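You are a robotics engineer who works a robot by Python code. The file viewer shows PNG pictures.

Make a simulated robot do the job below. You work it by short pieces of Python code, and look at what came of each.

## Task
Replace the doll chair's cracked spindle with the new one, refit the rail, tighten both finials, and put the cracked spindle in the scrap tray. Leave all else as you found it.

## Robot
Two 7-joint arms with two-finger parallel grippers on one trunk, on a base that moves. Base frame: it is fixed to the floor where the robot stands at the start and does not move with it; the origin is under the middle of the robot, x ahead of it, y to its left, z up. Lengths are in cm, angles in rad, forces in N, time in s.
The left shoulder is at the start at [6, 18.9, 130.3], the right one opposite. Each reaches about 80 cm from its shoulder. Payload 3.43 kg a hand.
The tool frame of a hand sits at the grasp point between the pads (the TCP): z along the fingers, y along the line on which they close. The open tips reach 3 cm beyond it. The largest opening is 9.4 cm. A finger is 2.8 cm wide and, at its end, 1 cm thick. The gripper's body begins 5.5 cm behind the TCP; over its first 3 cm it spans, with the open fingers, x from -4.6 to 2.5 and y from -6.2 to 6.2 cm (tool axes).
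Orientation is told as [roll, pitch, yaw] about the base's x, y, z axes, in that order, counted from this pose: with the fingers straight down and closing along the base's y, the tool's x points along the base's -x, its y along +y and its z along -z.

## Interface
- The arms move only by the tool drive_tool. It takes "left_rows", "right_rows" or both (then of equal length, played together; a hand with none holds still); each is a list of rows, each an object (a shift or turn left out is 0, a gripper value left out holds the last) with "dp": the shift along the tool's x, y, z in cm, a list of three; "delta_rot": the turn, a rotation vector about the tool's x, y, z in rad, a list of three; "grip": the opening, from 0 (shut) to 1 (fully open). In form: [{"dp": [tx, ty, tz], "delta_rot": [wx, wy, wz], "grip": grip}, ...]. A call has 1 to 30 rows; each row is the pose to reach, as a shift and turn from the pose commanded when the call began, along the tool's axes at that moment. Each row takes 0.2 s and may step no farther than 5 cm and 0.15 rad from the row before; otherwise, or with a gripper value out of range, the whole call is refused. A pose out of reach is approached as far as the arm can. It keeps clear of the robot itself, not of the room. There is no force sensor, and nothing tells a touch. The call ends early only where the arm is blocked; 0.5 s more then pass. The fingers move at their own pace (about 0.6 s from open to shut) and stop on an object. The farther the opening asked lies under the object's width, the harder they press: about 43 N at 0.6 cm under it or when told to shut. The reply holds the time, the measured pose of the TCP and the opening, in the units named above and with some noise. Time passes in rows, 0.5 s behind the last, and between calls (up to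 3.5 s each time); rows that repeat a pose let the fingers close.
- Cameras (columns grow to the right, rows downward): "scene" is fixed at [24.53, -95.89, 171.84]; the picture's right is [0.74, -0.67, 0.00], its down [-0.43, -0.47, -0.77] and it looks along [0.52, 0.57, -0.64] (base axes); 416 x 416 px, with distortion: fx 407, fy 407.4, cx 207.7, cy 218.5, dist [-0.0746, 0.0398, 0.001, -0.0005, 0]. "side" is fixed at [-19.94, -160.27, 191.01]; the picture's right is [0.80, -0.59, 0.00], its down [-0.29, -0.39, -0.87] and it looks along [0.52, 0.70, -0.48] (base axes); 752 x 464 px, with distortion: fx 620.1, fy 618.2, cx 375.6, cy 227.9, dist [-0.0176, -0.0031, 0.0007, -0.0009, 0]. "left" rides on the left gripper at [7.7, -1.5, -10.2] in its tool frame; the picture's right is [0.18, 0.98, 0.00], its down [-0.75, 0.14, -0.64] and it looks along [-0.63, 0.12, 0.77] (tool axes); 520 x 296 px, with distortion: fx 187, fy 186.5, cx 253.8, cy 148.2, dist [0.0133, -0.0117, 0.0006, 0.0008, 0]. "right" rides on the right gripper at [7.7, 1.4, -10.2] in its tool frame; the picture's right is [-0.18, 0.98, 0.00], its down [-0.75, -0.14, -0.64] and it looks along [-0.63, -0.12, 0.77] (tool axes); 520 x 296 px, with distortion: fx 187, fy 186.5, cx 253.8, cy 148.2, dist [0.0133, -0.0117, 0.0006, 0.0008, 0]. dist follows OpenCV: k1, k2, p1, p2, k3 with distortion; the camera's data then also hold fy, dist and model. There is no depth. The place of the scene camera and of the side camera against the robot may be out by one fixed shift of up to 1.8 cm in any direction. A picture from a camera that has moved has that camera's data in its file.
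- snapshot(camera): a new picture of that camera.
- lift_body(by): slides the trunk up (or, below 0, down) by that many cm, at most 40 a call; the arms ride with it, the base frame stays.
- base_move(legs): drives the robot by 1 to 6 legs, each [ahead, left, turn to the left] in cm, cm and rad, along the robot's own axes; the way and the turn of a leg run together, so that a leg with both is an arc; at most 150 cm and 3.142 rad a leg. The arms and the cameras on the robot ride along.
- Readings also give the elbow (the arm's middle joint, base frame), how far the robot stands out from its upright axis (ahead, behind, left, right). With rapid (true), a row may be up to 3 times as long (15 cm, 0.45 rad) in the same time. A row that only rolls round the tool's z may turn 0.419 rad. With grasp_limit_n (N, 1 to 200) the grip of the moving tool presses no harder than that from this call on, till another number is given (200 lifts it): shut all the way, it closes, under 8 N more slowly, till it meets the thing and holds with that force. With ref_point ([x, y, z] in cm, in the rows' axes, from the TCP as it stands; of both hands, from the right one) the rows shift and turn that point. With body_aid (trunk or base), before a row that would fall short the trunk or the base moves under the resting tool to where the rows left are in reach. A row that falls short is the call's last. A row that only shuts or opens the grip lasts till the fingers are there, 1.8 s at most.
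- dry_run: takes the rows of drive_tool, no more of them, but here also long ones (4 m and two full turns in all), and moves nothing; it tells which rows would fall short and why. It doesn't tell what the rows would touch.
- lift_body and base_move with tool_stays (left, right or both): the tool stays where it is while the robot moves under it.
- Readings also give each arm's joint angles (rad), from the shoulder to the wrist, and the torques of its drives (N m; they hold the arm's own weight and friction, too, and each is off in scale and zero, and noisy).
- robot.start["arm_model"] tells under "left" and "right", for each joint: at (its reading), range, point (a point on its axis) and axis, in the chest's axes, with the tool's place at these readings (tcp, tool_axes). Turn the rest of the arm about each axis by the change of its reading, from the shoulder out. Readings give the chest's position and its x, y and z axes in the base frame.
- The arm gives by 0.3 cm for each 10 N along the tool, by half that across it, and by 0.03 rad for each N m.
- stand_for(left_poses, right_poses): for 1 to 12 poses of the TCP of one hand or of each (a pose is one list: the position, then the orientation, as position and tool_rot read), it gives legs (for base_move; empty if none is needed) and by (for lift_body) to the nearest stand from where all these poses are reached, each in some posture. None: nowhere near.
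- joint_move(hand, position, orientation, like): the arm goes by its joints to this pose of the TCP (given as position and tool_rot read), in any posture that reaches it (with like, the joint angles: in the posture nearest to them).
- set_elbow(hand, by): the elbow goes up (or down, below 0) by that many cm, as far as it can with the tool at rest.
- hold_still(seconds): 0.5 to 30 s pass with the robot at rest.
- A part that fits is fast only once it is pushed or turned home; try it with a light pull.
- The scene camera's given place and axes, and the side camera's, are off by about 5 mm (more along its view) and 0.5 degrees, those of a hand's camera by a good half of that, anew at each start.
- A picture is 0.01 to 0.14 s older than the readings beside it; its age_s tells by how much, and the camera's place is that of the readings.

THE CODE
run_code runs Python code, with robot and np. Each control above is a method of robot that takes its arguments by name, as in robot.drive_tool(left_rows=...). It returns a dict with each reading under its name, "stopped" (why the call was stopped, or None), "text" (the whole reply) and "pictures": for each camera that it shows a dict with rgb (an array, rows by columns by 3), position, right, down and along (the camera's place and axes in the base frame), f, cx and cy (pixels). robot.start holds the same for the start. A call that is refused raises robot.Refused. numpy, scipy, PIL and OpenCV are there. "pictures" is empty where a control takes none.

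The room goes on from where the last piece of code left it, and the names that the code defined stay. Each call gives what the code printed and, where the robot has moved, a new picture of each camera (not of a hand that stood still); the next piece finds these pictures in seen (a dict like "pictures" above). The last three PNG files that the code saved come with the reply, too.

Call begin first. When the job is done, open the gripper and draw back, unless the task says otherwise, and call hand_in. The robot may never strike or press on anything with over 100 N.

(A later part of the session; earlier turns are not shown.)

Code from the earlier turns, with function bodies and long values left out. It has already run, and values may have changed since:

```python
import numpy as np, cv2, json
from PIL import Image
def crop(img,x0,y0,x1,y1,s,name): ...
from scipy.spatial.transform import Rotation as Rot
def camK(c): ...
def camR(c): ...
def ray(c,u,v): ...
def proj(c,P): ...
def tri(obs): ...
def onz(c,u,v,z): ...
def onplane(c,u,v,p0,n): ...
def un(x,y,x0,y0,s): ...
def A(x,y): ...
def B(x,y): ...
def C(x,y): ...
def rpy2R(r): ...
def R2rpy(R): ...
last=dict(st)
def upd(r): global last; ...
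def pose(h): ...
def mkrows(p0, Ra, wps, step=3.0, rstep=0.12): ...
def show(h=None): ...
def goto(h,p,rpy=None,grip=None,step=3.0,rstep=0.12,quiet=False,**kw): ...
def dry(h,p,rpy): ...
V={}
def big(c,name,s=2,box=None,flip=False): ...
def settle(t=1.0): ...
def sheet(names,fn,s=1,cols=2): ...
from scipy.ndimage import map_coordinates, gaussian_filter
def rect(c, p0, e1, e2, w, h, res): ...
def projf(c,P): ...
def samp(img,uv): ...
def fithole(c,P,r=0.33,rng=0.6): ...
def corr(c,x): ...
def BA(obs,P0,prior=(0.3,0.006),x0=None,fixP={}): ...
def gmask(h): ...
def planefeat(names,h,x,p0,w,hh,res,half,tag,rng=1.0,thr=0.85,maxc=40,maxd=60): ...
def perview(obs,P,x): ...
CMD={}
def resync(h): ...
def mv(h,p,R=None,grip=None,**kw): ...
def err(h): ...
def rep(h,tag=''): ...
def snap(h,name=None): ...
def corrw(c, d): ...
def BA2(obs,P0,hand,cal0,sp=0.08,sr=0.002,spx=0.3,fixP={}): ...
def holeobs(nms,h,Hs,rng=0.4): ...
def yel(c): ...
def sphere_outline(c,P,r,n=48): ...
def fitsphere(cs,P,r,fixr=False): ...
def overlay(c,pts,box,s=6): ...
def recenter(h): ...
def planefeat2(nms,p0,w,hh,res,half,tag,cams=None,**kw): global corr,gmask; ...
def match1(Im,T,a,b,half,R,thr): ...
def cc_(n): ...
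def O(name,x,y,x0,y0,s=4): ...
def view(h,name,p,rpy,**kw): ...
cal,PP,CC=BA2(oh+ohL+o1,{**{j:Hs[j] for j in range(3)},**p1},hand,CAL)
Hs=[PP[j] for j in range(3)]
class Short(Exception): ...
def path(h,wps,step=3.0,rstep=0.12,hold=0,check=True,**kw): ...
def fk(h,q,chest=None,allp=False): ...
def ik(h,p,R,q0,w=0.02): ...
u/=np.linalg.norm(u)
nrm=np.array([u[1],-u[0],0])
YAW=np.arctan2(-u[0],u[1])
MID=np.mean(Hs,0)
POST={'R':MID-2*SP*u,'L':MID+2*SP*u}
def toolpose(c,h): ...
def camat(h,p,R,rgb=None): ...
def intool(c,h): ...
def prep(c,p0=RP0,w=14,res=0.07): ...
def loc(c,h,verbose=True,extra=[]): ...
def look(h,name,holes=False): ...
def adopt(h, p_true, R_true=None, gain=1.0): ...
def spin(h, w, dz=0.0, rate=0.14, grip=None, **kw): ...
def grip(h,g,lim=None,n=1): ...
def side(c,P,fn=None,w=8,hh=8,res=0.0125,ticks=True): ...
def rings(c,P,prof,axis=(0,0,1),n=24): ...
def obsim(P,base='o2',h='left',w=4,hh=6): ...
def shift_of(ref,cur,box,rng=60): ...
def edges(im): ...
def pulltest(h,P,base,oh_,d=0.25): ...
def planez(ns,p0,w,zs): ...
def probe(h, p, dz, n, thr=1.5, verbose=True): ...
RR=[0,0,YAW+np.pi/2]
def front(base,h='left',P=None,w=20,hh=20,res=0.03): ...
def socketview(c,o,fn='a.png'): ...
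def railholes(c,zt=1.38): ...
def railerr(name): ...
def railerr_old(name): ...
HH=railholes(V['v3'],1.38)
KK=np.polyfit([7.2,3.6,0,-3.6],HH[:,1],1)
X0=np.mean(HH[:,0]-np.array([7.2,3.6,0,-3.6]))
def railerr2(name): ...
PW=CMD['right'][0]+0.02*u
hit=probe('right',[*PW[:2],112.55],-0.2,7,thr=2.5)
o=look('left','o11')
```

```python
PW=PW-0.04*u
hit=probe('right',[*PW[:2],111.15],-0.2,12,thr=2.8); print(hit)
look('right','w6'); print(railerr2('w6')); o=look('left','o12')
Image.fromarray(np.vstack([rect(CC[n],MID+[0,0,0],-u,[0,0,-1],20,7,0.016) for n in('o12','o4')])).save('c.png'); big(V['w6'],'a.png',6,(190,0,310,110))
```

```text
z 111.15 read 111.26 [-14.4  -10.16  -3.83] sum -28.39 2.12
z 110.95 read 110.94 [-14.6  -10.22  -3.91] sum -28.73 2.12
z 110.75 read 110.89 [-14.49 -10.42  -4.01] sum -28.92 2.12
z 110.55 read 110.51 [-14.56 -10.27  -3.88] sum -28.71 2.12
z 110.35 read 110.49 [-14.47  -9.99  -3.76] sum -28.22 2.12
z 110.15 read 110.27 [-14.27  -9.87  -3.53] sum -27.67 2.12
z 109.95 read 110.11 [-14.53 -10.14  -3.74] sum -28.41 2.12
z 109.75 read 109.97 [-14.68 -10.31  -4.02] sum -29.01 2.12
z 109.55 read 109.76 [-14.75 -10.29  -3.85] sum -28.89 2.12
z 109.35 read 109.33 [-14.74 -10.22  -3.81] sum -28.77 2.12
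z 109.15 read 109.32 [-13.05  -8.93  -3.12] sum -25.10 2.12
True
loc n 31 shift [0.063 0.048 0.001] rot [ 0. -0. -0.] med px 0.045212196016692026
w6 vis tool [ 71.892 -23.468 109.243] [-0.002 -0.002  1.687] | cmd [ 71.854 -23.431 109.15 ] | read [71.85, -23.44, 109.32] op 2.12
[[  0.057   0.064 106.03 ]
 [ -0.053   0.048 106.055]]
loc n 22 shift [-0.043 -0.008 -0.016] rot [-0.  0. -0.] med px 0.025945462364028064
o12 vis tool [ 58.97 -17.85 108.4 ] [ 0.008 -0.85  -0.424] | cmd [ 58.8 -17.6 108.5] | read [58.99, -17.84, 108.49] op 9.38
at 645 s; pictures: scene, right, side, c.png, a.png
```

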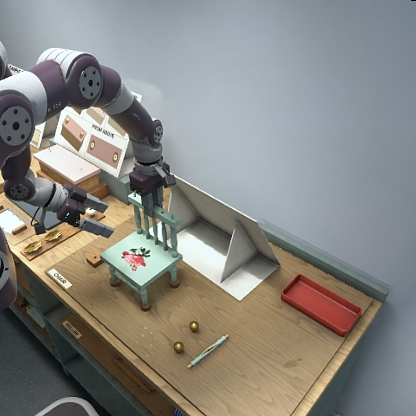

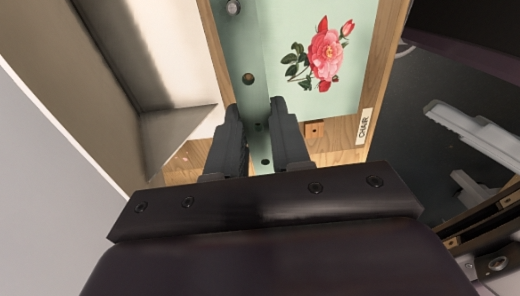

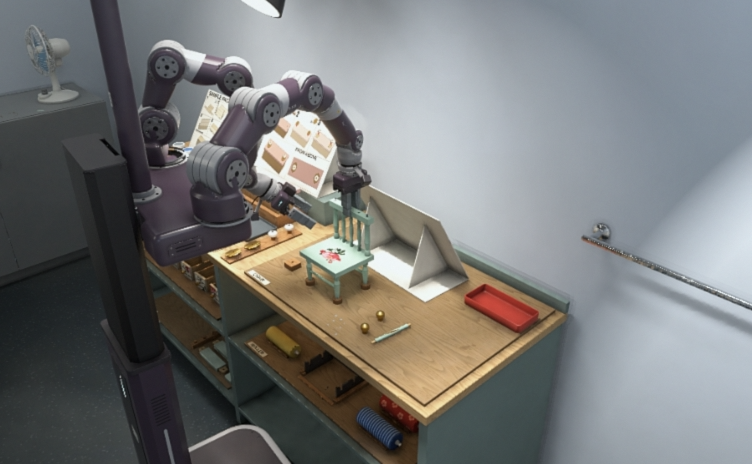

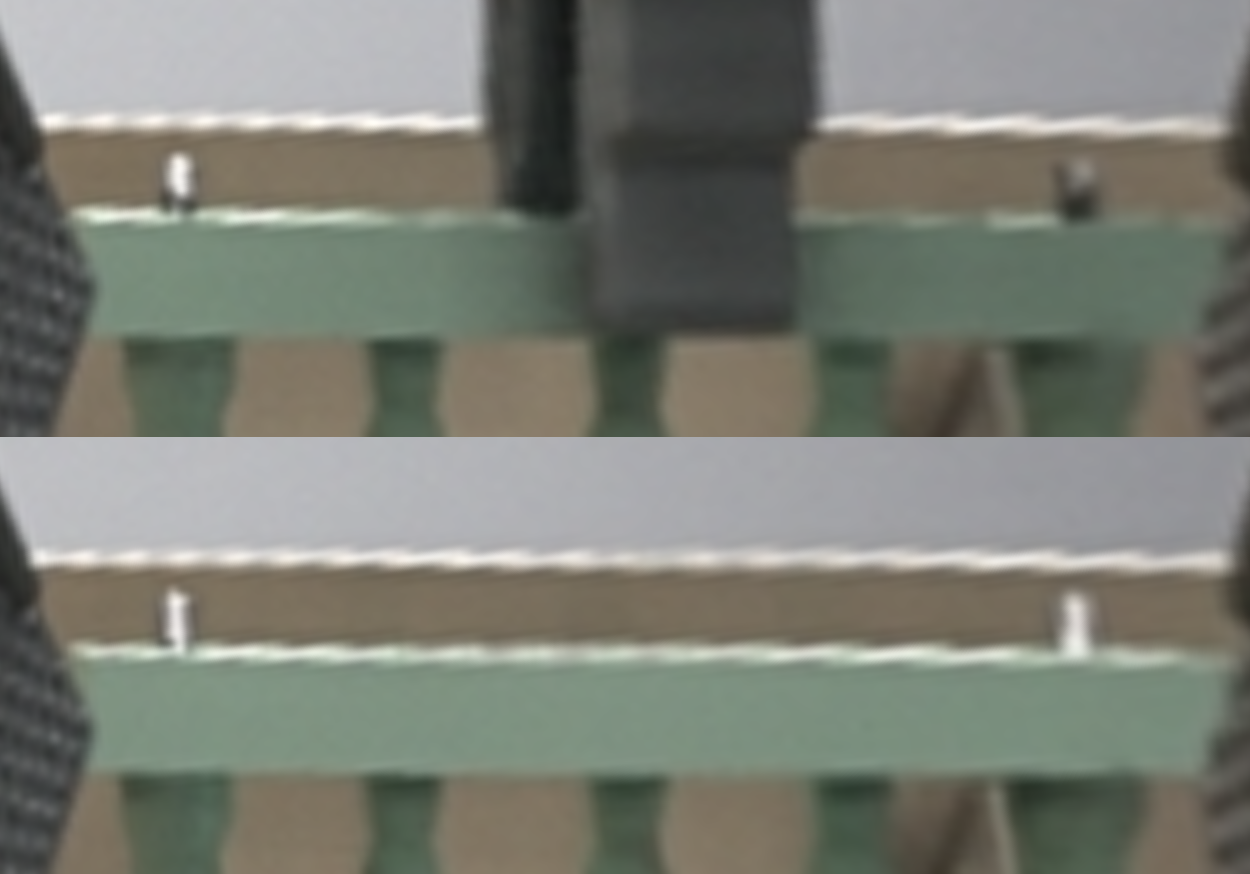

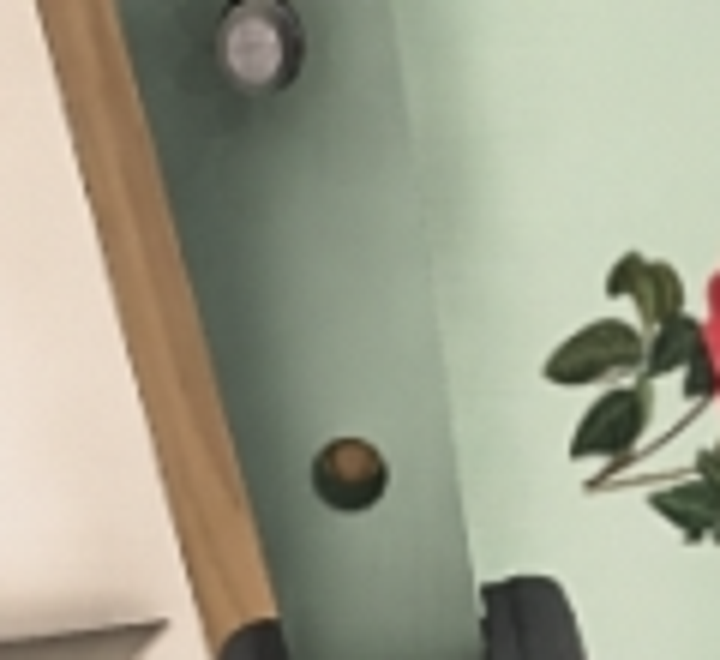

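```python
mv('right',[*PW[:2],108.95]); settle(0.5); print(last['right_position'],last['right_joint torques'])
mv('right',[*PW[:2],109.28]); print(grip('right',0.32),grip('right',0.5)); mv('right',[*PW[:2],114],step=1.0); settle(0.5)
c=look('right','w7'); print([ (fithole(c,H,rng=0.35)[0]-H) for H in Hs]); o=look('left','o13')
Image.fromarray(rect(o,MID+[0,0,-5],-u,[0,0,-1],20,20,0.025)).save('c.png')
from scipy.spatial import ConvexHull
from scipy.optimize import minimize
def finsil(c,P,ax,grow=0.0,n=60):
    pr=np.array([(0.77+grow,0),(1.2+grow,1.47-grow*.5),(1.2+grow,2.27+grow*.5),(0.3+grow,3.12+grow)])
    q=rings(c,P,pr,axis=ax,n=32); hv=q[ConvexHull(q).vertices]; ctr=projf(c,np.array(P)+np.array(ax)*1.87)[0]
    a=np.arctan2(*(hv-ctr).T[::-1]); r=np.linalg.norm(hv-ctr,axis=1); th=np.linspace(-np.pi,np.pi,n,endpoint=False)
    rr=np.interp(th,a,r,period=2*np.pi); return ctr+rr[:,None]*np.stack([np.cos(th),np.sin(th)],1)
def finfit(c,zb,x0=(0,0)):
    d=intool(c,'right'); g=gaussian_filter(np.log(c['rgb'][...,2].astype(float)+12),0.5)
    def sc(x):
        P=[x[0],x[1],zb]; return -np.mean(np.clip(samp(g,finsil(d,P,(0,0,-1),0.07))-samp(g,finsil(d,P,(0,0,-1),-0.07)),-0.1,0.45))
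    b=min((sc((a,b_)),a,b_) for a in x0[0]+np.arange(-.5,.51,.1) for b_ in x0[1]+np.arange(-.5,.51,.1))
    s=minimize(sc,b[1:],method='Nelder-Mead',options=dict(initial_simplex=np.array(b[1:])+[[0,0],[.05,0],[0,.05]],xatol=0.004,fatol=1e-5))
    return s.x,-s.fun,overlay(d,finsil(d,[*s.x,zb],(0,0,-1)),(225,70,295,150),6)
for n in('g2','g7'): print(n,finfit(V[n],3.75)[:2])
mv('right',[70,-32,117],[0,0,0.8],0.45); mv('right',[66,-46,112],[0,0,0]); mv('right',[66,-46,91]); mv('right',[66,-46,87.2],step=1); mv('right',[66,-46,86.85],step=1); settle(); c=look('right','x0')
x_,s_,im=finfit(c,3.78); print(x_,s_); Image.fromarray(im).save('a.png')
```

```text
[71.85, -23.44, 109.32] [-0.86, -11.67, -7.93, -2.66, 0.07, -0.2, -0.07]
3.03 4.75
loc n 30 shift [ 0.064 -0.032 -0.005] rot [-0.    -0.    -0.001] med px 0.03838392323044104
w7 vis tool [ 71.761 -23.475 114.001] [ 0.    -0.     1.689] | cmd [ 71.854 -23.431 114.   ] | read [71.7, -23.33, 114.05] op 4.75
[array([-0.03,  0.02,  0.  ]), array([-0.05,  0.01,  0.  ]), array([-0.06,  0.03,  0.  ])]
loc n 22 shift [-0.034 -0.007 -0.014] rot [-0.  0. -0.] med px 0.026789180475958577
o13 vis tool [ 58.988 -17.848 108.401] [ 0.008 -0.85  -0.424] | cmd [ 58.8 -17.6 108.5] | read [59.0, -17.84, 108.49] op 9.38
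g2 (array([-0.094,  0.029]), np.float64(0.2855054213304416))
g7 (array([ 0.014, -0.079]), np.float64(0.3325285208168252))
loc: few points 0
x0 vis tool [ 66.272 -46.147  86.787] [ 0.003 -0.003 -0.   ] | cmd [ 66.   -46.    86.85] | read [66.26, -46.09, 86.74] op 4.23
[ 0.198 -0.011] 0.1532021335352448
at 659 s; pictures: scene, right, side, c.png, a.png
```

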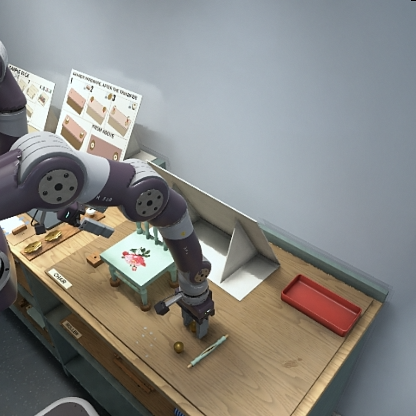

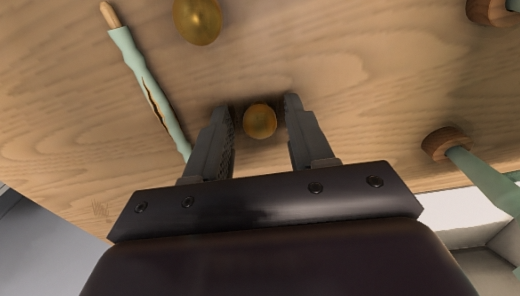

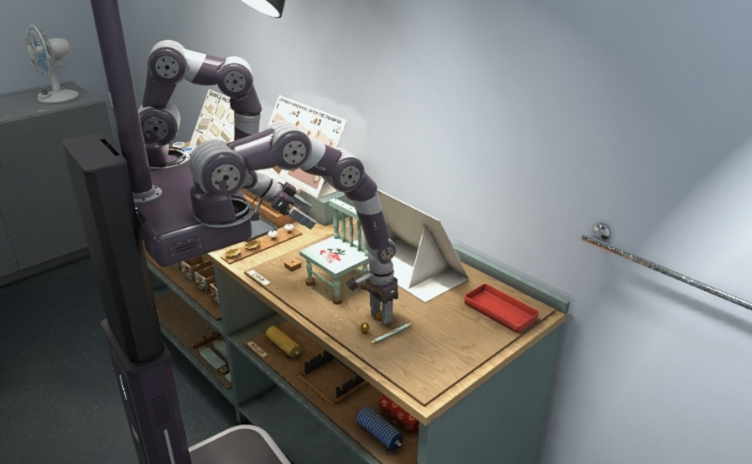

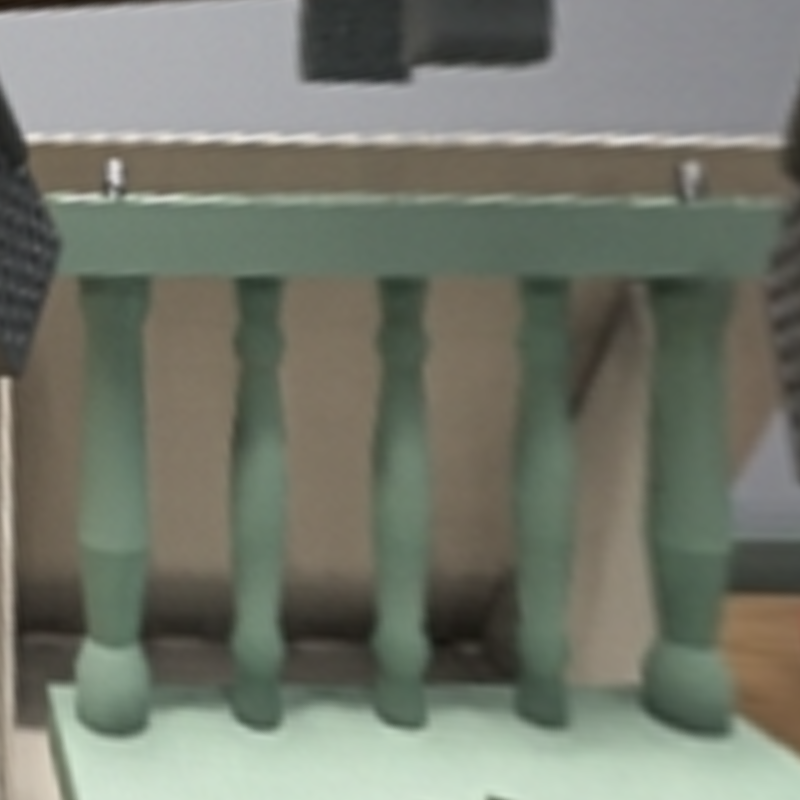

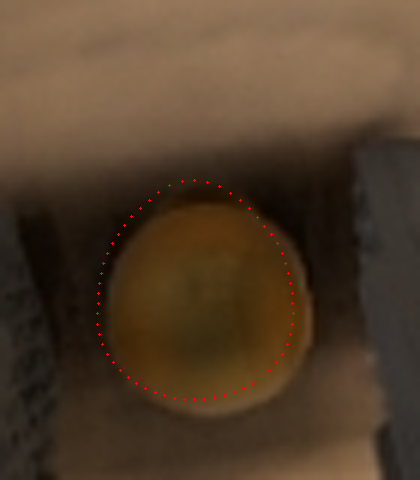

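```python
def finfit(c,zb,x0=(0,0),freez=False):
    d=intool(c,'right'); f=c['rgb'].astype(float); g=gaussian_filter((f[...,0]+f[...,1]-2*f[...,2])/(f.sum(2)+20),0.5)
    def sc(x):
        P=[x[0],x[1],x[2] if freez else zb]; return -np.mean(np.clip(samp(g,finsil(d,P,(0,0,-1),-0.08))-samp(g,finsil(d,P,(0,0,-1),0.08)),-0.05,0.2))
    b=min((sc((a,b_,zb)),a,b_) for a in x0[0]+np.arange(-.5,.51,.1) for b_ in x0[1]+np.arange(-.5,.51,.1))
    s=minimize(sc,[*b[1:],zb],method='Nelder-Mead',options=dict(initial_simplex=np.array([*b[1:],zb])+[[0,0,0],[.05,0,0],[0,.05,0],[0,0,.1]],xatol=0.004,fatol=1e-5))
    P=[s.x[0],s.x[1],s.x[2] if freez else zb]
    return np.array(P),-s.fun,overlay(d,finsil(d,P,(0,0,-1)),(225,70,295,150),5)
ims=[]
for n in('g2','g7','g5','x0'):
    P,s_,im=finfit(V[n],3.75); print(n,P,s_); ims.append(im)
Image.fromarray(np.hstack(ims)).save('a.png')
```

```text
g2 [0.032 0.041 3.75 ] 0.17382684913947313
g7 [ 0.084 -0.015  3.75 ] 0.18510232286134667
g5 [-0.038 -0.086  3.75 ] 0.17924857747343648
x0 [0.144 0.308 3.75 ] 0.12047837316794839
at 659 s; pictures: a.png
```

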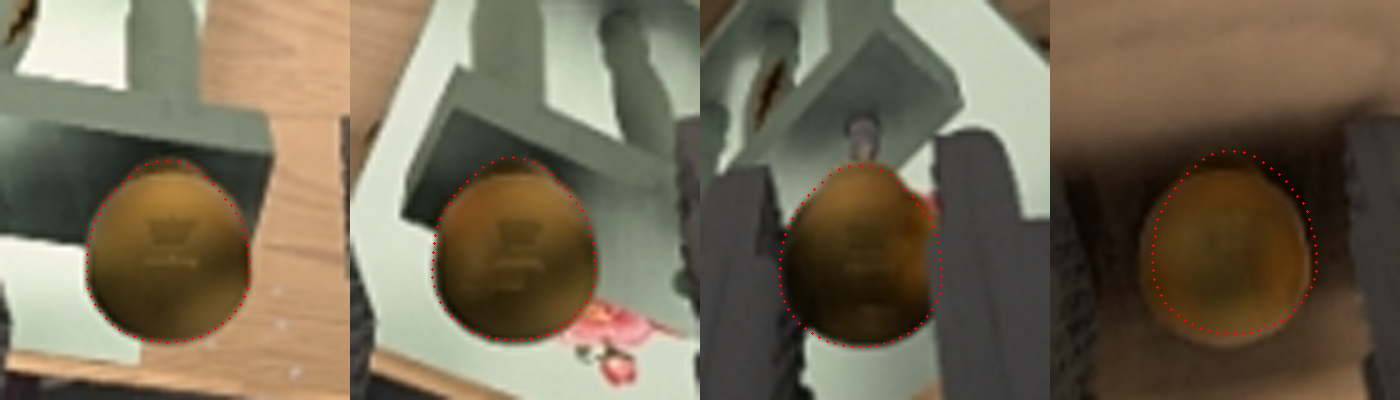

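```python
mv('right',CMD['right'][0]+[0,0.17,0]); settle(0.5); c=look('right','x1')
print(grip('right',0.31),grip('right',0.0,lim=25)); settle(0.5)
mv('right',CMD['right'][0]+[0,0,3],step=1.0); mv('right',[66,-46,117])
mv('left',[61.3,-23.9,111],[0,-0.9,-0.54],step=1.5)
mv('right',POST['R']+[0,0,9],[0,0,YAW]); mv('right',POST['R']+[0,0,7],[0,0,YAW],step=1); mv('right',POST['R']+[0,0,5.4],[0,0,YAW],step=0.6); settle(); c=look('right','x2',True); o=look('left','o14')
P,s_,im=finfit(c,3.72); print(P,s_)
p,R=toolpose(c,'right'); print('finial base - post',p+R@P-POST['R'])
Image.fromarray(im).save('a.png'); side(o,POST['R']+[0,0,2],'b.png',w=6,hh=8)
```

```text
loc: few points 0
x1 vis tool [ 66.156 -45.86   86.781] [ 0.004 -0.003 -0.   ] | cmd [ 66.   -45.83  86.85] | read [66.26, -45.82, 86.78] op 4.23
3.04 2.33
loc n 9 shift [ 0.074 -0.132 -0.043] rot [ 0.     0.002 -0.002] med px 0.09796812726018801
x2 vis tool [ 72.761 -30.668 113.391] [ 0.003 -0.     0.104] | cmd [ 72.687 -30.604 113.38 ] | read [72.79, -30.69, 113.34] op 2.32
loc: few points 0
o14 vis tool [ 61.309 -23.84  110.952] [ 0.003 -0.897 -0.54 ] | cmd [ 61.3 -23.9 111. ] | read [61.26, -23.93, 110.98] op 9.38
[ 0.061 -0.112  3.72 ] 0.17152788956001833
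finial base - post [ 0.025 -0.172  1.691]
at 672 s; pictures: scene, right, left, side, a.png, b.png
```

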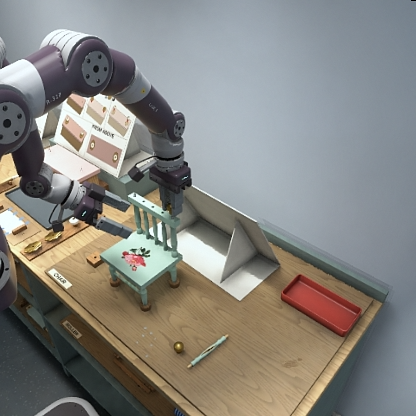

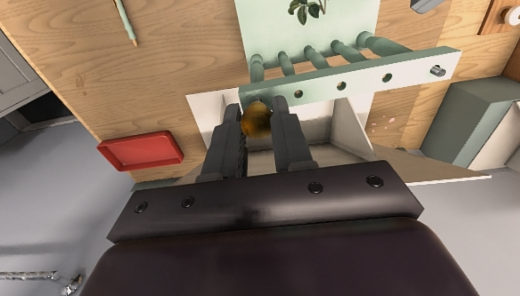

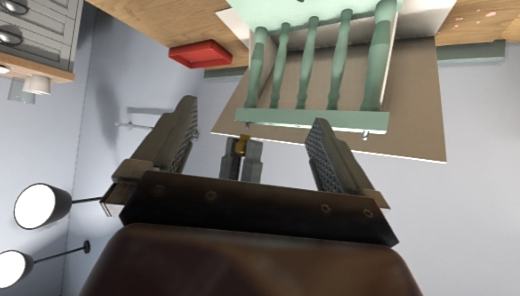

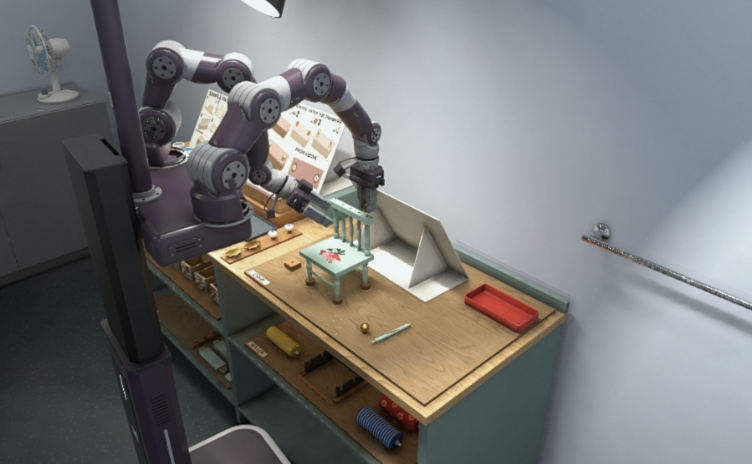

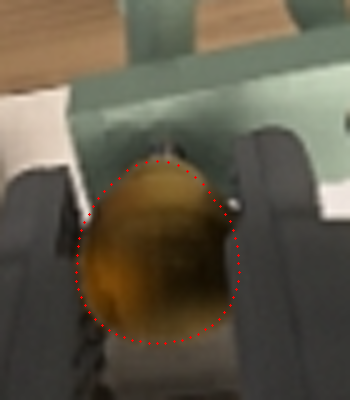

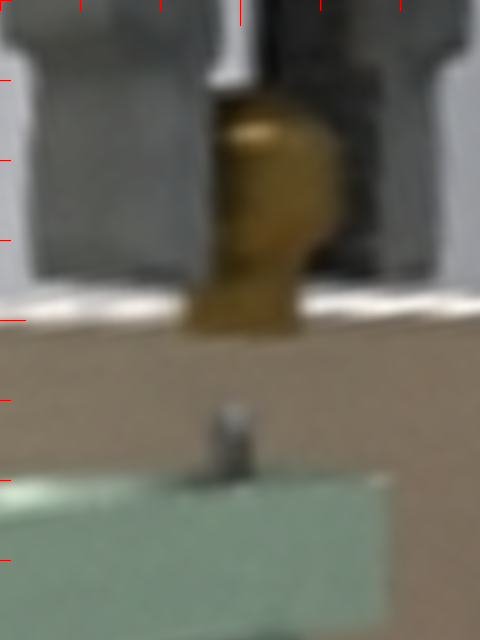

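```python
def collar(o,P):
    # lateral offset (to the picture's right) of the collar against the stud, and the gap
    im=side(o,P+[0,0,2],w=6,hh=8,ticks=False); return im
def finview(c,o,P):
    a=side(o,P+[0,0,1.5],w=4,hh=4,res=0.008)
    b=overlay(c,np.vstack([rings(c,P,np.array([(0.35,0)]),n=12)]),(232,80,282,130),10)
    Image.fromarray(np.hstack([a,b])).save('a.png')
mv('right',CMD['right'][0]+[-0.03,0.1,0]); spin('right',1.03-YAW); mv('right',[*CMD['right'][0][:2],113.15]); settle()
c=look('right','x3',True); o=look('left','o15'); P,s_,im=finfit(c,3.72); p,R=toolpose(c,'right'); print(P,'finial base - post',p+R@P-POST['R'],'axis - post',p+R@[0,0,3.72]-POST['R'])
finview(c,o,POST['R'])
```

```text
loc n 30 shift [ 0.021 -0.064 -0.053] rot [-0.001 -0.    -0.   ] med px 0.032398561536084
x3 vis tool [ 72.641 -30.531 113.106] [ 0.001 -0.     1.027] | cmd [ 72.657 -30.504 113.15 ] | read [72.5, -30.57, 113.17] op 2.32
loc: few points 0
o15 vis tool [ 61.309 -23.84  110.963] [ 0.003 -0.897 -0.54 ] | cmd [ 61.3 -23.9 111. ] | read [61.26, -23.93, 110.98] op 9.38
[ 0.056 -0.107  3.72 ] finial base - post [ 0.014 -0.028  1.406] axis - post [-0.049  0.076  1.406]
at 676 s; pictures: scene, right, side, a.png
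```

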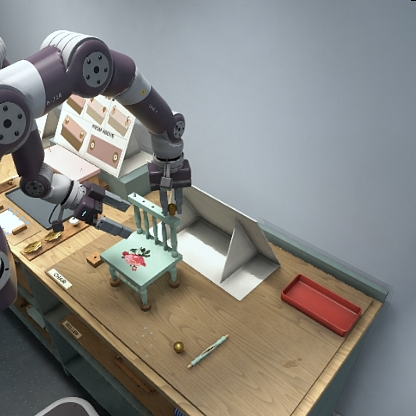

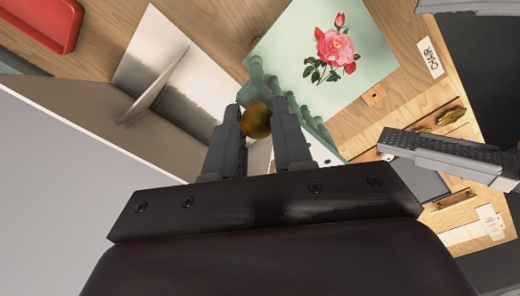

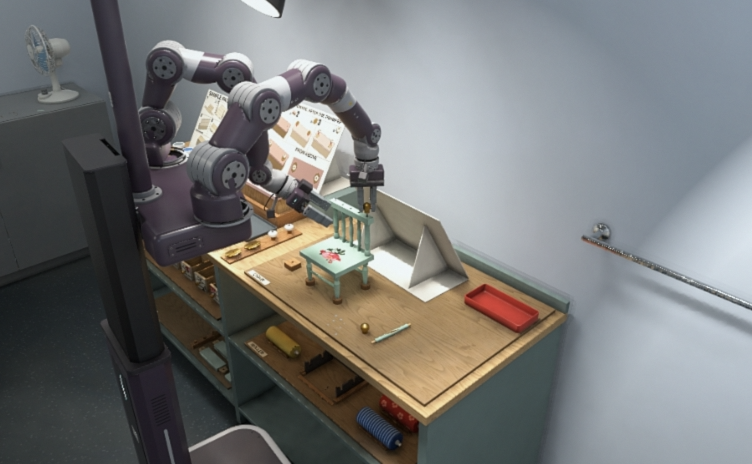

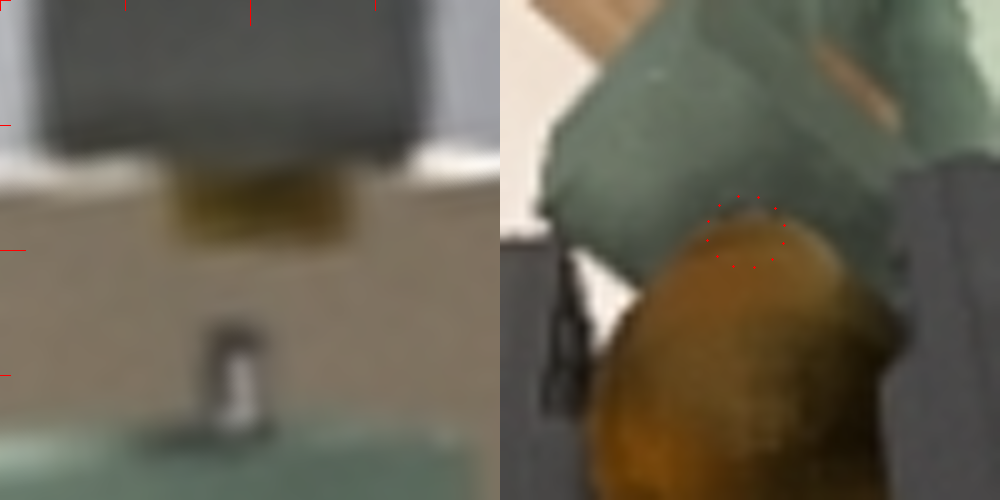

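```python
mv('right',CMD['right'][0]+[0.13,0.15,-0.35]); settle()
c=look('right','x4',True); o=look('left','o16'); P,s_,im=finfit(c,3.57); p,R=toolpose(c,'right'); print(P,'finial base - post',p+R@P-POST['R'],'axis - post',p+R@[0,0,3.57]-POST['R'])
finview(c,o,POST['R'])
```

```text
loc n 30 shift [ 0.009  0.019 -0.098] rot [-0.    -0.    -0.001] med px 0.03732013321600647
x4 vis tool [ 72.726 -30.404 112.856] [-0.001 -0.001  1.027] | cmd [ 72.787 -30.354 112.8  ] | read [72.67, -30.4, 112.86] op 2.32
loc: few points 0
o16 vis tool [ 61.299 -23.84  110.953] [ 0.003 -0.897 -0.54 ] | cmd [ 61.3 -23.9 111. ] | read [61.27, -23.85, 111.01] op 9.38
[ 0.125 -0.096  3.57 ] finial base - post [0.061 0.045 1.306] axis - post [0.044 0.201 1.306]
at 678 s; pictures: scene, right, side, a.png
```

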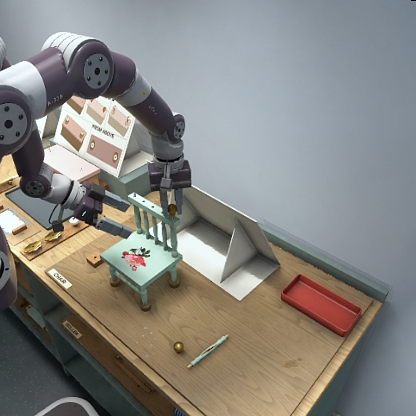

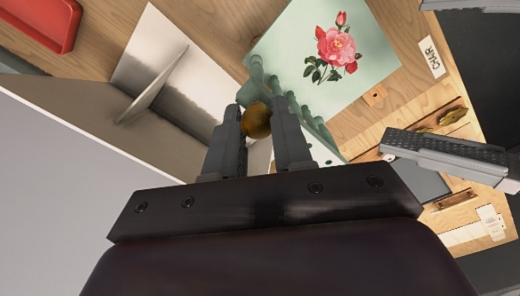

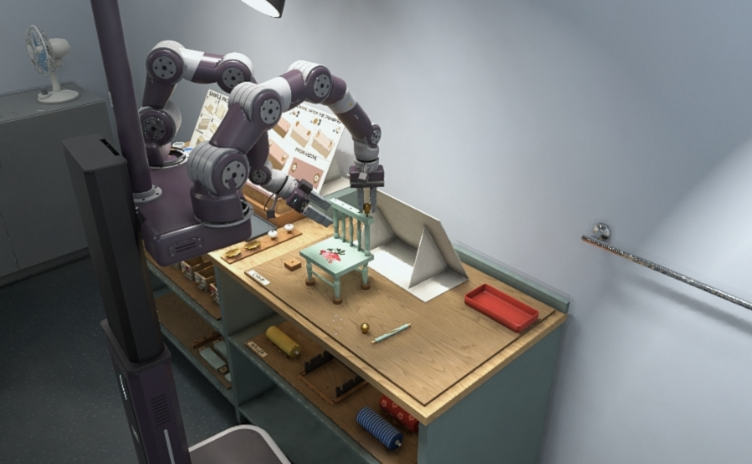

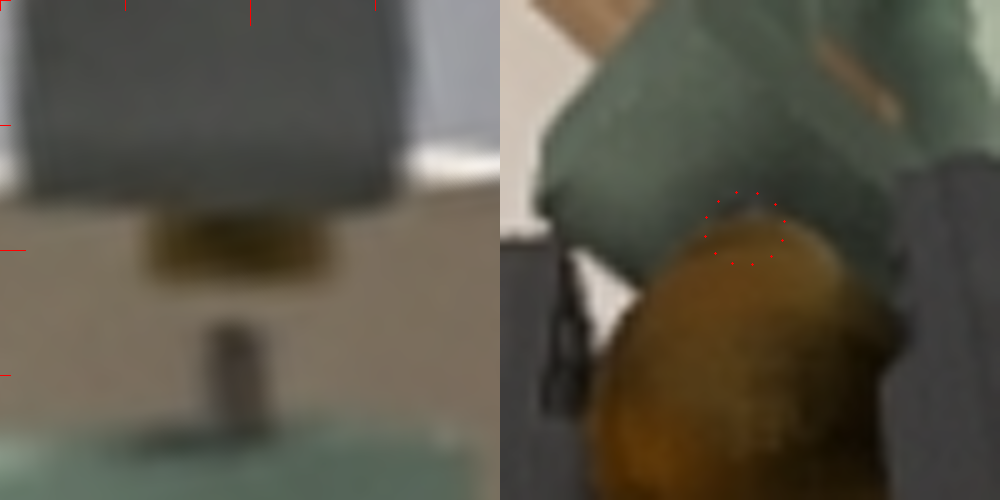

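```python
PF=CMD['right'][0].copy()
hit=probe('right',[*PF[:2],112.65],-0.15,9,thr=2.0); print(hit)
c=look('right','x5',True); o=look('left','o17'); finview(c,o,POST['R'])
```

```text
z 112.65 read 112.73 [-13.92 -10.2   -3.88] sum -28.00 2.32
z 112.50 read 112.67 [-13.88 -10.19  -4.  ] sum -28.07 2.32
z 112.35 read 112.52 [-13.6   -9.9   -3.81] sum -27.31 2.32
z 112.20 read 112.23 [-13.73 -10.27  -4.12] sum -28.12 2.32
z 112.05 read 111.99 [-14.12 -10.18  -3.85] sum -28.15 2.32
z 111.90 read 112.02 [-14.33 -10.28  -4.02] sum -28.63 2.32
z 111.75 read 112.00 [-13.02  -9.55  -3.77] sum -26.34 2.32
z 111.60 read 112.00 [-11.97  -8.48  -2.94] sum -23.39 2.32
True
loc n 30 shift [-0.104  0.026 -0.064] rot [-0.     0.001 -0.001] med px 0.04853773271076278
x5 vis tool [ 72.766 -30.42  111.827] [ 0.003 -0.002  1.026] | cmd [ 72.787 -30.354 111.6  ] | read [72.78, -30.35, 112.0] op 2.32
loc: few points 0
o17 vis tool [ 61.279 -23.839 110.954] [ 0.003 -0.897 -0.54 ] | cmd [ 61.3 -23.9 111. ] | read [61.26, -23.84, 111.01] op 9.38
at 686 s; pictures: scene, right, side, a.png
```

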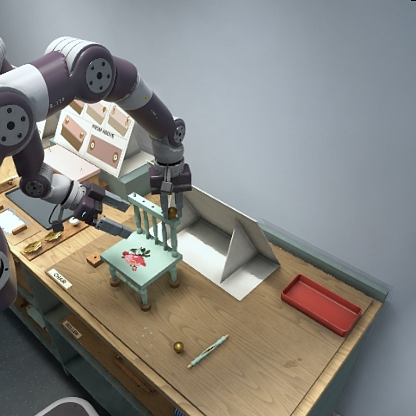

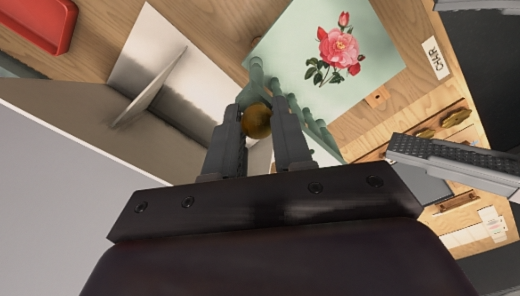

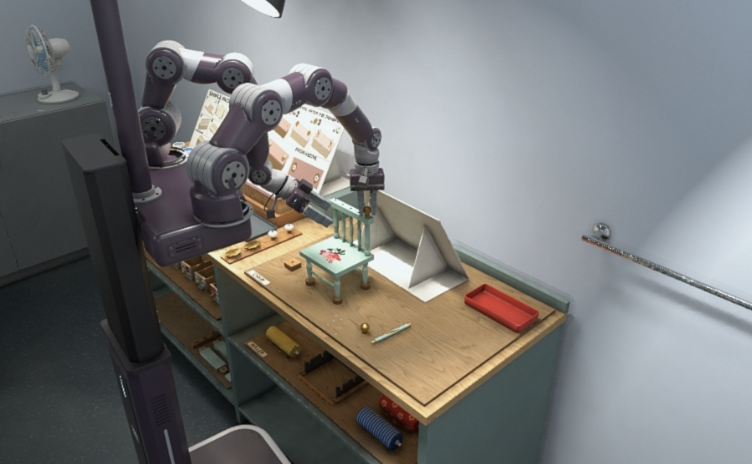

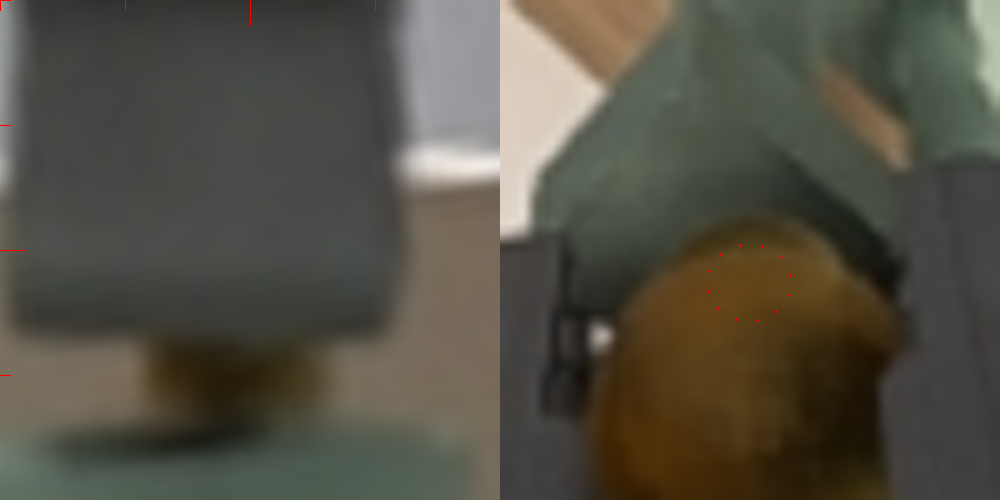

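```python
def turn_ecc(h,w,e,dz=0.0,rate=0.14):
    p,R=CMD[h]; e=np.array([e[0],e[1],0]); A=p+R@e; n=int(np.ceil(abs(w)/rate)); wps=[]
    for i in range(1,n+1):
        Ri=R@Rot.from_rotvec([0,0,-w*i/n]).as_matrix(); wps.append((A-Ri@e+[0,0,dz*i/n],Ri,None))
    for i in range(0,n,20): path(h,wps[i:i+20],rstep=0.149)
    return A
mv('right',[*PF[:2],111.72])
for w in (-1.57,-2.1):
    AX=turn_ecc('right',w,(0.18,-0.04),dz=0.1*w/6.28); settle(0.5); rep('right'); print(last['right_joint torques'],AX)
    if w==-1.57: a0=obsim(POST['R']+[0,0,1],'o14',hh=8)
IN={'R':3.67,'L':0}
mv('right',CMD['right'][0]+[0,0,0.15]); settle(0.5)
d,a,b=pulltest('right',POST['R'],'o14','left',d=0.25); print(d,edges(a0))
Image.fromarray(np.hstack([a0,a,b])).save('b.png')
```

```text
right cmd [ 72.904 -30.587 111.695] [ 0.    0.   -0.54] err [-0.044 -0.003  0.205] [-0.002 -0.007  0.001] op 2.32
[-0.9, -12.29, -8.66, -3.23, 0.27, -0.37, 0.01] [ 72.729 -30.529 111.72 ]
 right cmd [ 72.59  -30.651 111.662] [ 0.    0.   -2.64] err [0.03  0.061 0.198] [ 0.002 -0.001  0.001] op 2.32
[0.01, -12.55, -8.85, -2.98, -0.07, 0.12, -0.01] [ 72.729 -30.529 111.695]
pull: top 0.575->0.750 rail 1.000->0.150 dtq [-2.67 -2.57 -1.96]
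1.025 (np.float64(3.288), np.float64(0.025))
at 695 s; pictures: scene, right, side, b.png
```

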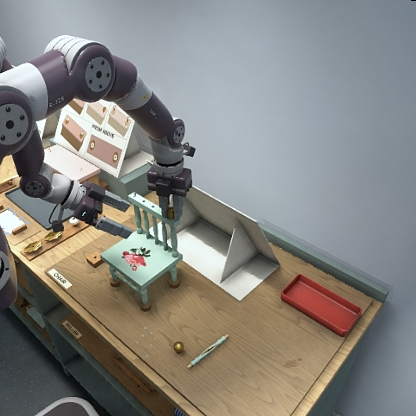

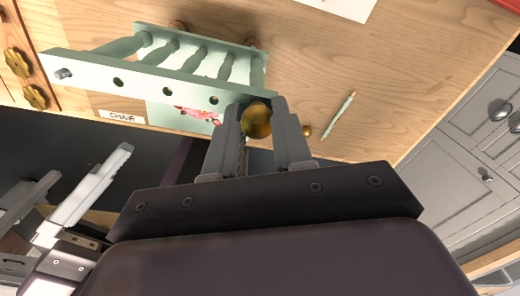

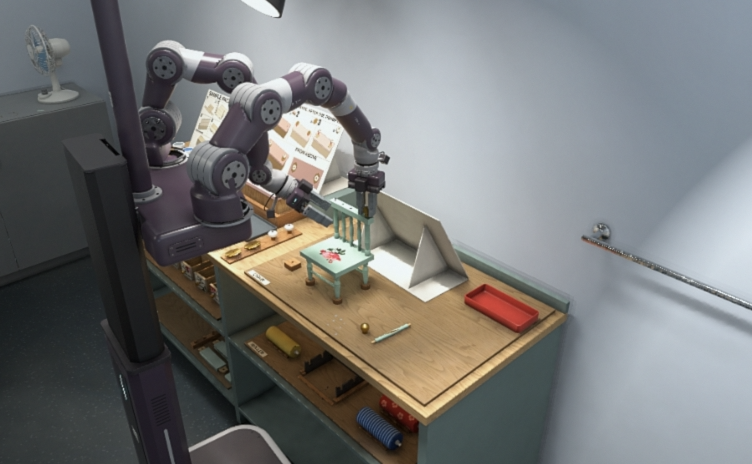

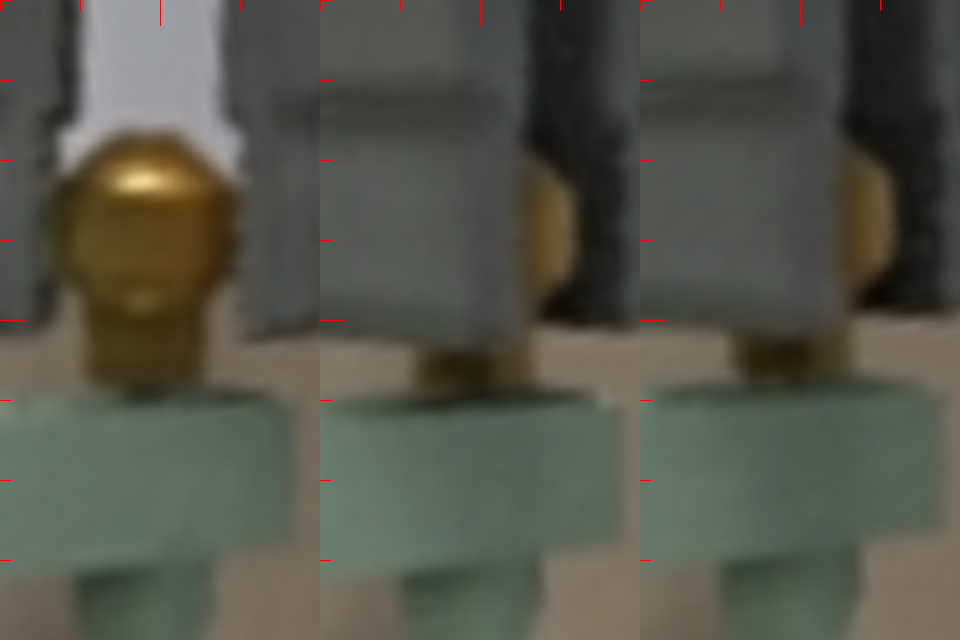

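```python
grip('right',0.45); mv('right',[72.70,-30.58,111.95]); spin('right',0.103+2.64,rate=0.35); settle(); c=look('right','x6',True)
P,s_,im=finfit(c,3.72); print('finial in hand',P,s_); R=CMD['right'][1]
print(edges(obsim(POST['R']+[0,0,1],'o14',hh=8)))
p,Rv_=toolpose(c,'right'); print('axis-post',p+Rv_@[0,0,2]-POST['R'])
mv('right',CMD['right'][0]+0.7*(POST['R']-(p+Rv_@[0,0,2]))*[1,1,0])
spin('right',3.1-0.103,rate=0.35); settle(0.5); ims=[]
for k in range(2):
    print(grip('right',0.3),grip('right',0.0,lim=25))
    for w in (-3.64,-2.1):
        spin('right',w,dz=0.1*w/6.28); settle(0.5); IN['R']-=w; print(round(IN['R'],2),last['right_position'],last['right_joint torques'])
        if w==-3.64: ims.append(obsim(POST['R']+[0,0,1],'o14',hh=8))
    grip('right',0.45); spin('right',5.74,rate=0.35); settle(0.5)
print([edges(i) for i in ims]); Image.fromarray(np.hstack(ims)).save('b.png')
```

```text
loc n 6 shift [-0.04   0.111  0.035] rot [ 0.002  0.003 -0.   ] med px 0.07534182650289267
x6 vis tool [ 72.709 -30.576 111.906] [0.003 0.004 0.1  ] | cmd [ 72.7  -30.58 111.95] | read [72.71, -30.59, 111.94] op 4.2
finial in hand [-0.019 -0.101  3.72 ] 0.17569540195361438
(np.float64(3.188), np.float64(0.012))
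axis-post [0.012 0.034 1.925]
3.03 2.37
7.31 [72.77, -30.69, 111.94] [-1.18, -13.28, -9.66, -3.42, 0.3, 0.24, -0.07]
9.41 [72.74, -30.61, 111.83] [-0.07, -13.1, -9.3, -3.45, -0.03, -0.12, -0.04]
3.04 2.35
13.05 [72.63, -30.46, 111.94] [-0.31, -12.49, -8.8, -2.88, -0.01, 0.16, 0.0]
15.15 [72.66, -30.44, 111.91] [-1.15, -13.52, -9.56, -3.3, 0.3, 0.13, -0.07]
[(np.float64(3.225), np.float64(0.05)), (np.float64(3.088), np.float64(0.012))]
at 737 s; pictures: scene, right, side, b.png
```

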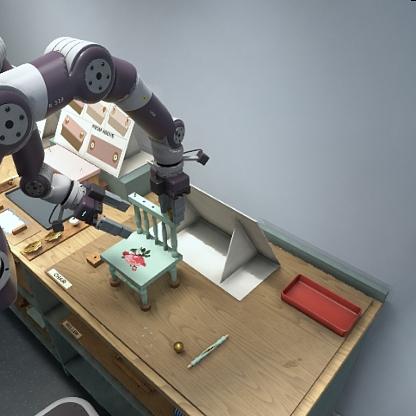

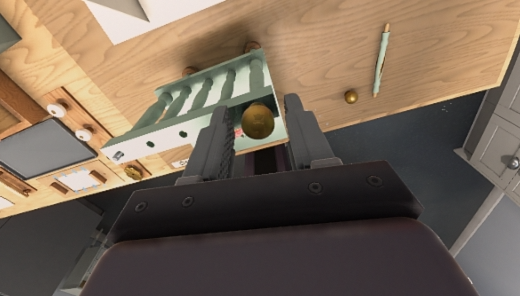

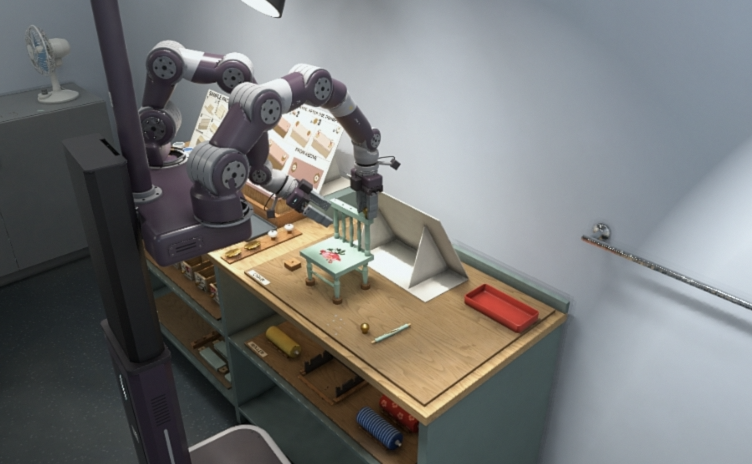

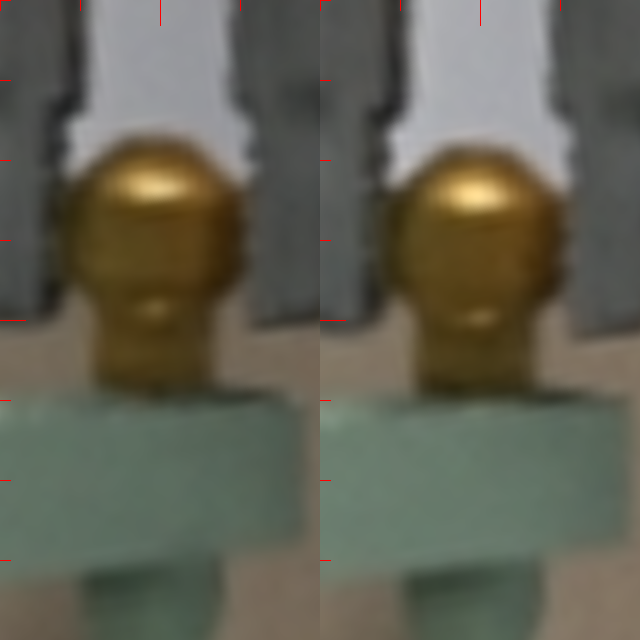

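```python
print(grip('right',0.3),grip('right',0.0,lim=25)); settle(0.5); print(last['right_joint torques'])
log=[]
for i in range(40):
    spin('right',-0.12,dz=-0.1*0.12/6.28); IN['R']+=0.12; t=last['right_joint torques'][6]; log.append((round(IN['R'],2),t,round(float(err('right')[1][2]),3)))
    if t>0.11: break
print(log); show('right')
```

```text
3.07 2.34
[-0.24, -13.93, -9.95, -3.63, -0.02, 0.09, -0.02]
[(15.27, 0.01, 0.006), (15.39, 0.02, 0.002), (15.51, 0.02, 0.002), (15.63, 0.01, 0.001), (15.75, 0.03, 0.005), (15.87, 0.0, 0.003), (15.99, 0.0, 0.001), (16.11, -0.01, 0.005), (16.23, -0.02, 0.004), (16.35, 0.0, 0.005), (16.47, -0.01, 0.0), (16.59, 0.01, 0.004), (16.71, 0.01, 0.003), (16.83, 0.0, 0.002), (16.95, -0.03, 0.001), (17.07, 0.0, 0.0), (17.19, 0.01, 0.003), (17.31, -0.08, -0.001), (17.43, 0.01, -0.001), (17.55, -0.06, 0.004), (17.67, 0.0, 0.003), (17.79, 0.0, 0.002), (17.91, -0.08, 0.001), (18.03, 0.02, 0.002), (18.15, -0.03, 0.003), (18.27, 0.05, 0.001), (18.39, 0.06, -0.001), (18.51, 0.07, 0.005), (18.63, 0.04, -0.002), (18.75, 0.08, -0.0), (18.87, 0.1, 0.004), (18.99, 0.09, -0.001), (19.11, 0.07, 0.003), (19.23, 0.09, 0.004), (19.35, 0.12, 0.001)]
right [72.68, -30.67, 111.94] [0.005, 0.001, -1.099] op 2.33 q [-0.218, 0.812, 0.457, 1.185, 0.002, 0.682, 1.312] tq [0.65, -16.6, -11.88, -4.88, 0.02, -0.14, 0.12]
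at 758 s; pictures: scene, right, side
```

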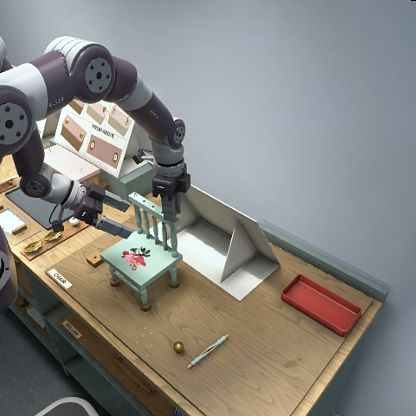

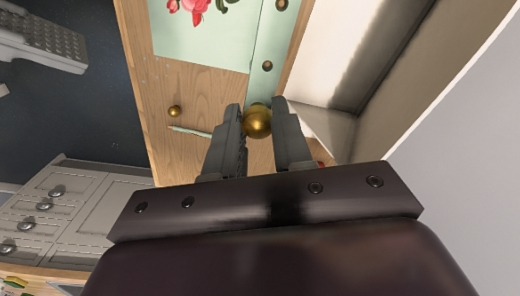

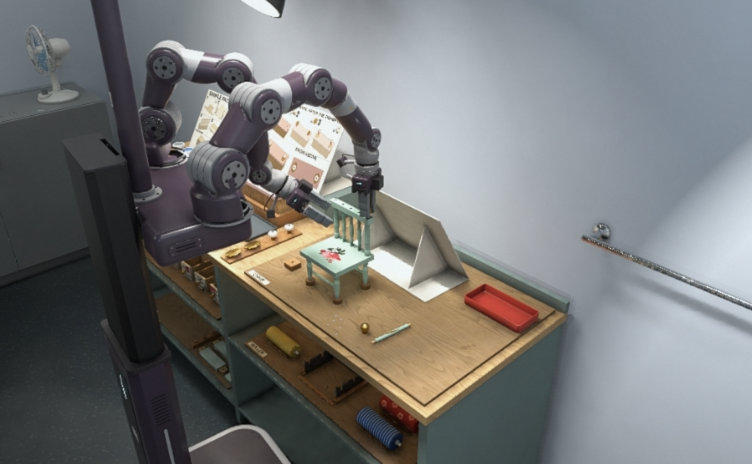

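```python
settle(0.5); show('right'); rep('right')
a=obsim(POST['R']+[0,0,1],'o14',hh=8); print(edges(a))
c=look('right','x7'); print(finfit(c,3.72)[:2])
print(grip('right',0.45)); settle(0.5); show('right'); b=obsim(POST['R']+[0,0,1],'o14',hh=8); print(edges(b)); c=look('right','x8'); print(finfit(c,3.72)[:2])
Image.fromarray(np.hstack([a,b,side(CC['o0'],POST['R']+[0,0,1],w=4,hh=8)])).save('b.png')
```

```text
right [72.67, -30.68, 111.94] [0.004, 0.002, -1.099] op 2.33 q [-0.218, 0.812, 0.457, 1.185, 0.003, 0.682, 1.314] tq [0.43, -16.24, -12.1, -4.99, -0.11, -0.06, 0.04]
 right cmd [ 72.691 -30.604 111.7  ] [ 0.   0.  -1.1] err [-0.021 -0.076  0.24 ] [ 0.004 -0.003  0.001] op 2.33
(np.float64(3.15), np.float64(0.175))
loc: few points 1
x7 vis tool [ 72.634 -30.582 111.864] [ 0.003  0.001 -1.099] | cmd [ 72.691 -30.604 111.7  ] | read [72.67, -30.68, 111.94] op 2.33
(array([ 0.027, -0.09 ,  3.72 ]), np.float64(0.15846253280100067))
4.22
right [72.63, -30.65, 111.95] [0.004, 0.002, -1.099] op 4.22 q [-0.218, 0.813, 0.457, 1.183, 0.003, 0.684, 1.314] tq [-0.37, -13.81, -10.13, -3.89, 0.03, 0.0, -0.02]
(np.float64(3.025), np.float64(0.025))
loc: few points 1
x8 vis tool [ 72.719 -30.593 111.912] [ 0.004  0.003 -1.098] | cmd [ 72.691 -30.604 111.7  ] | read [72.63, -30.65, 111.95] op 4.22
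(array([ 0.047, -0.002,  3.72 ]), np.float64(0.16646035748508525))
at 761 s; pictures: scene, right, side, b.png
```

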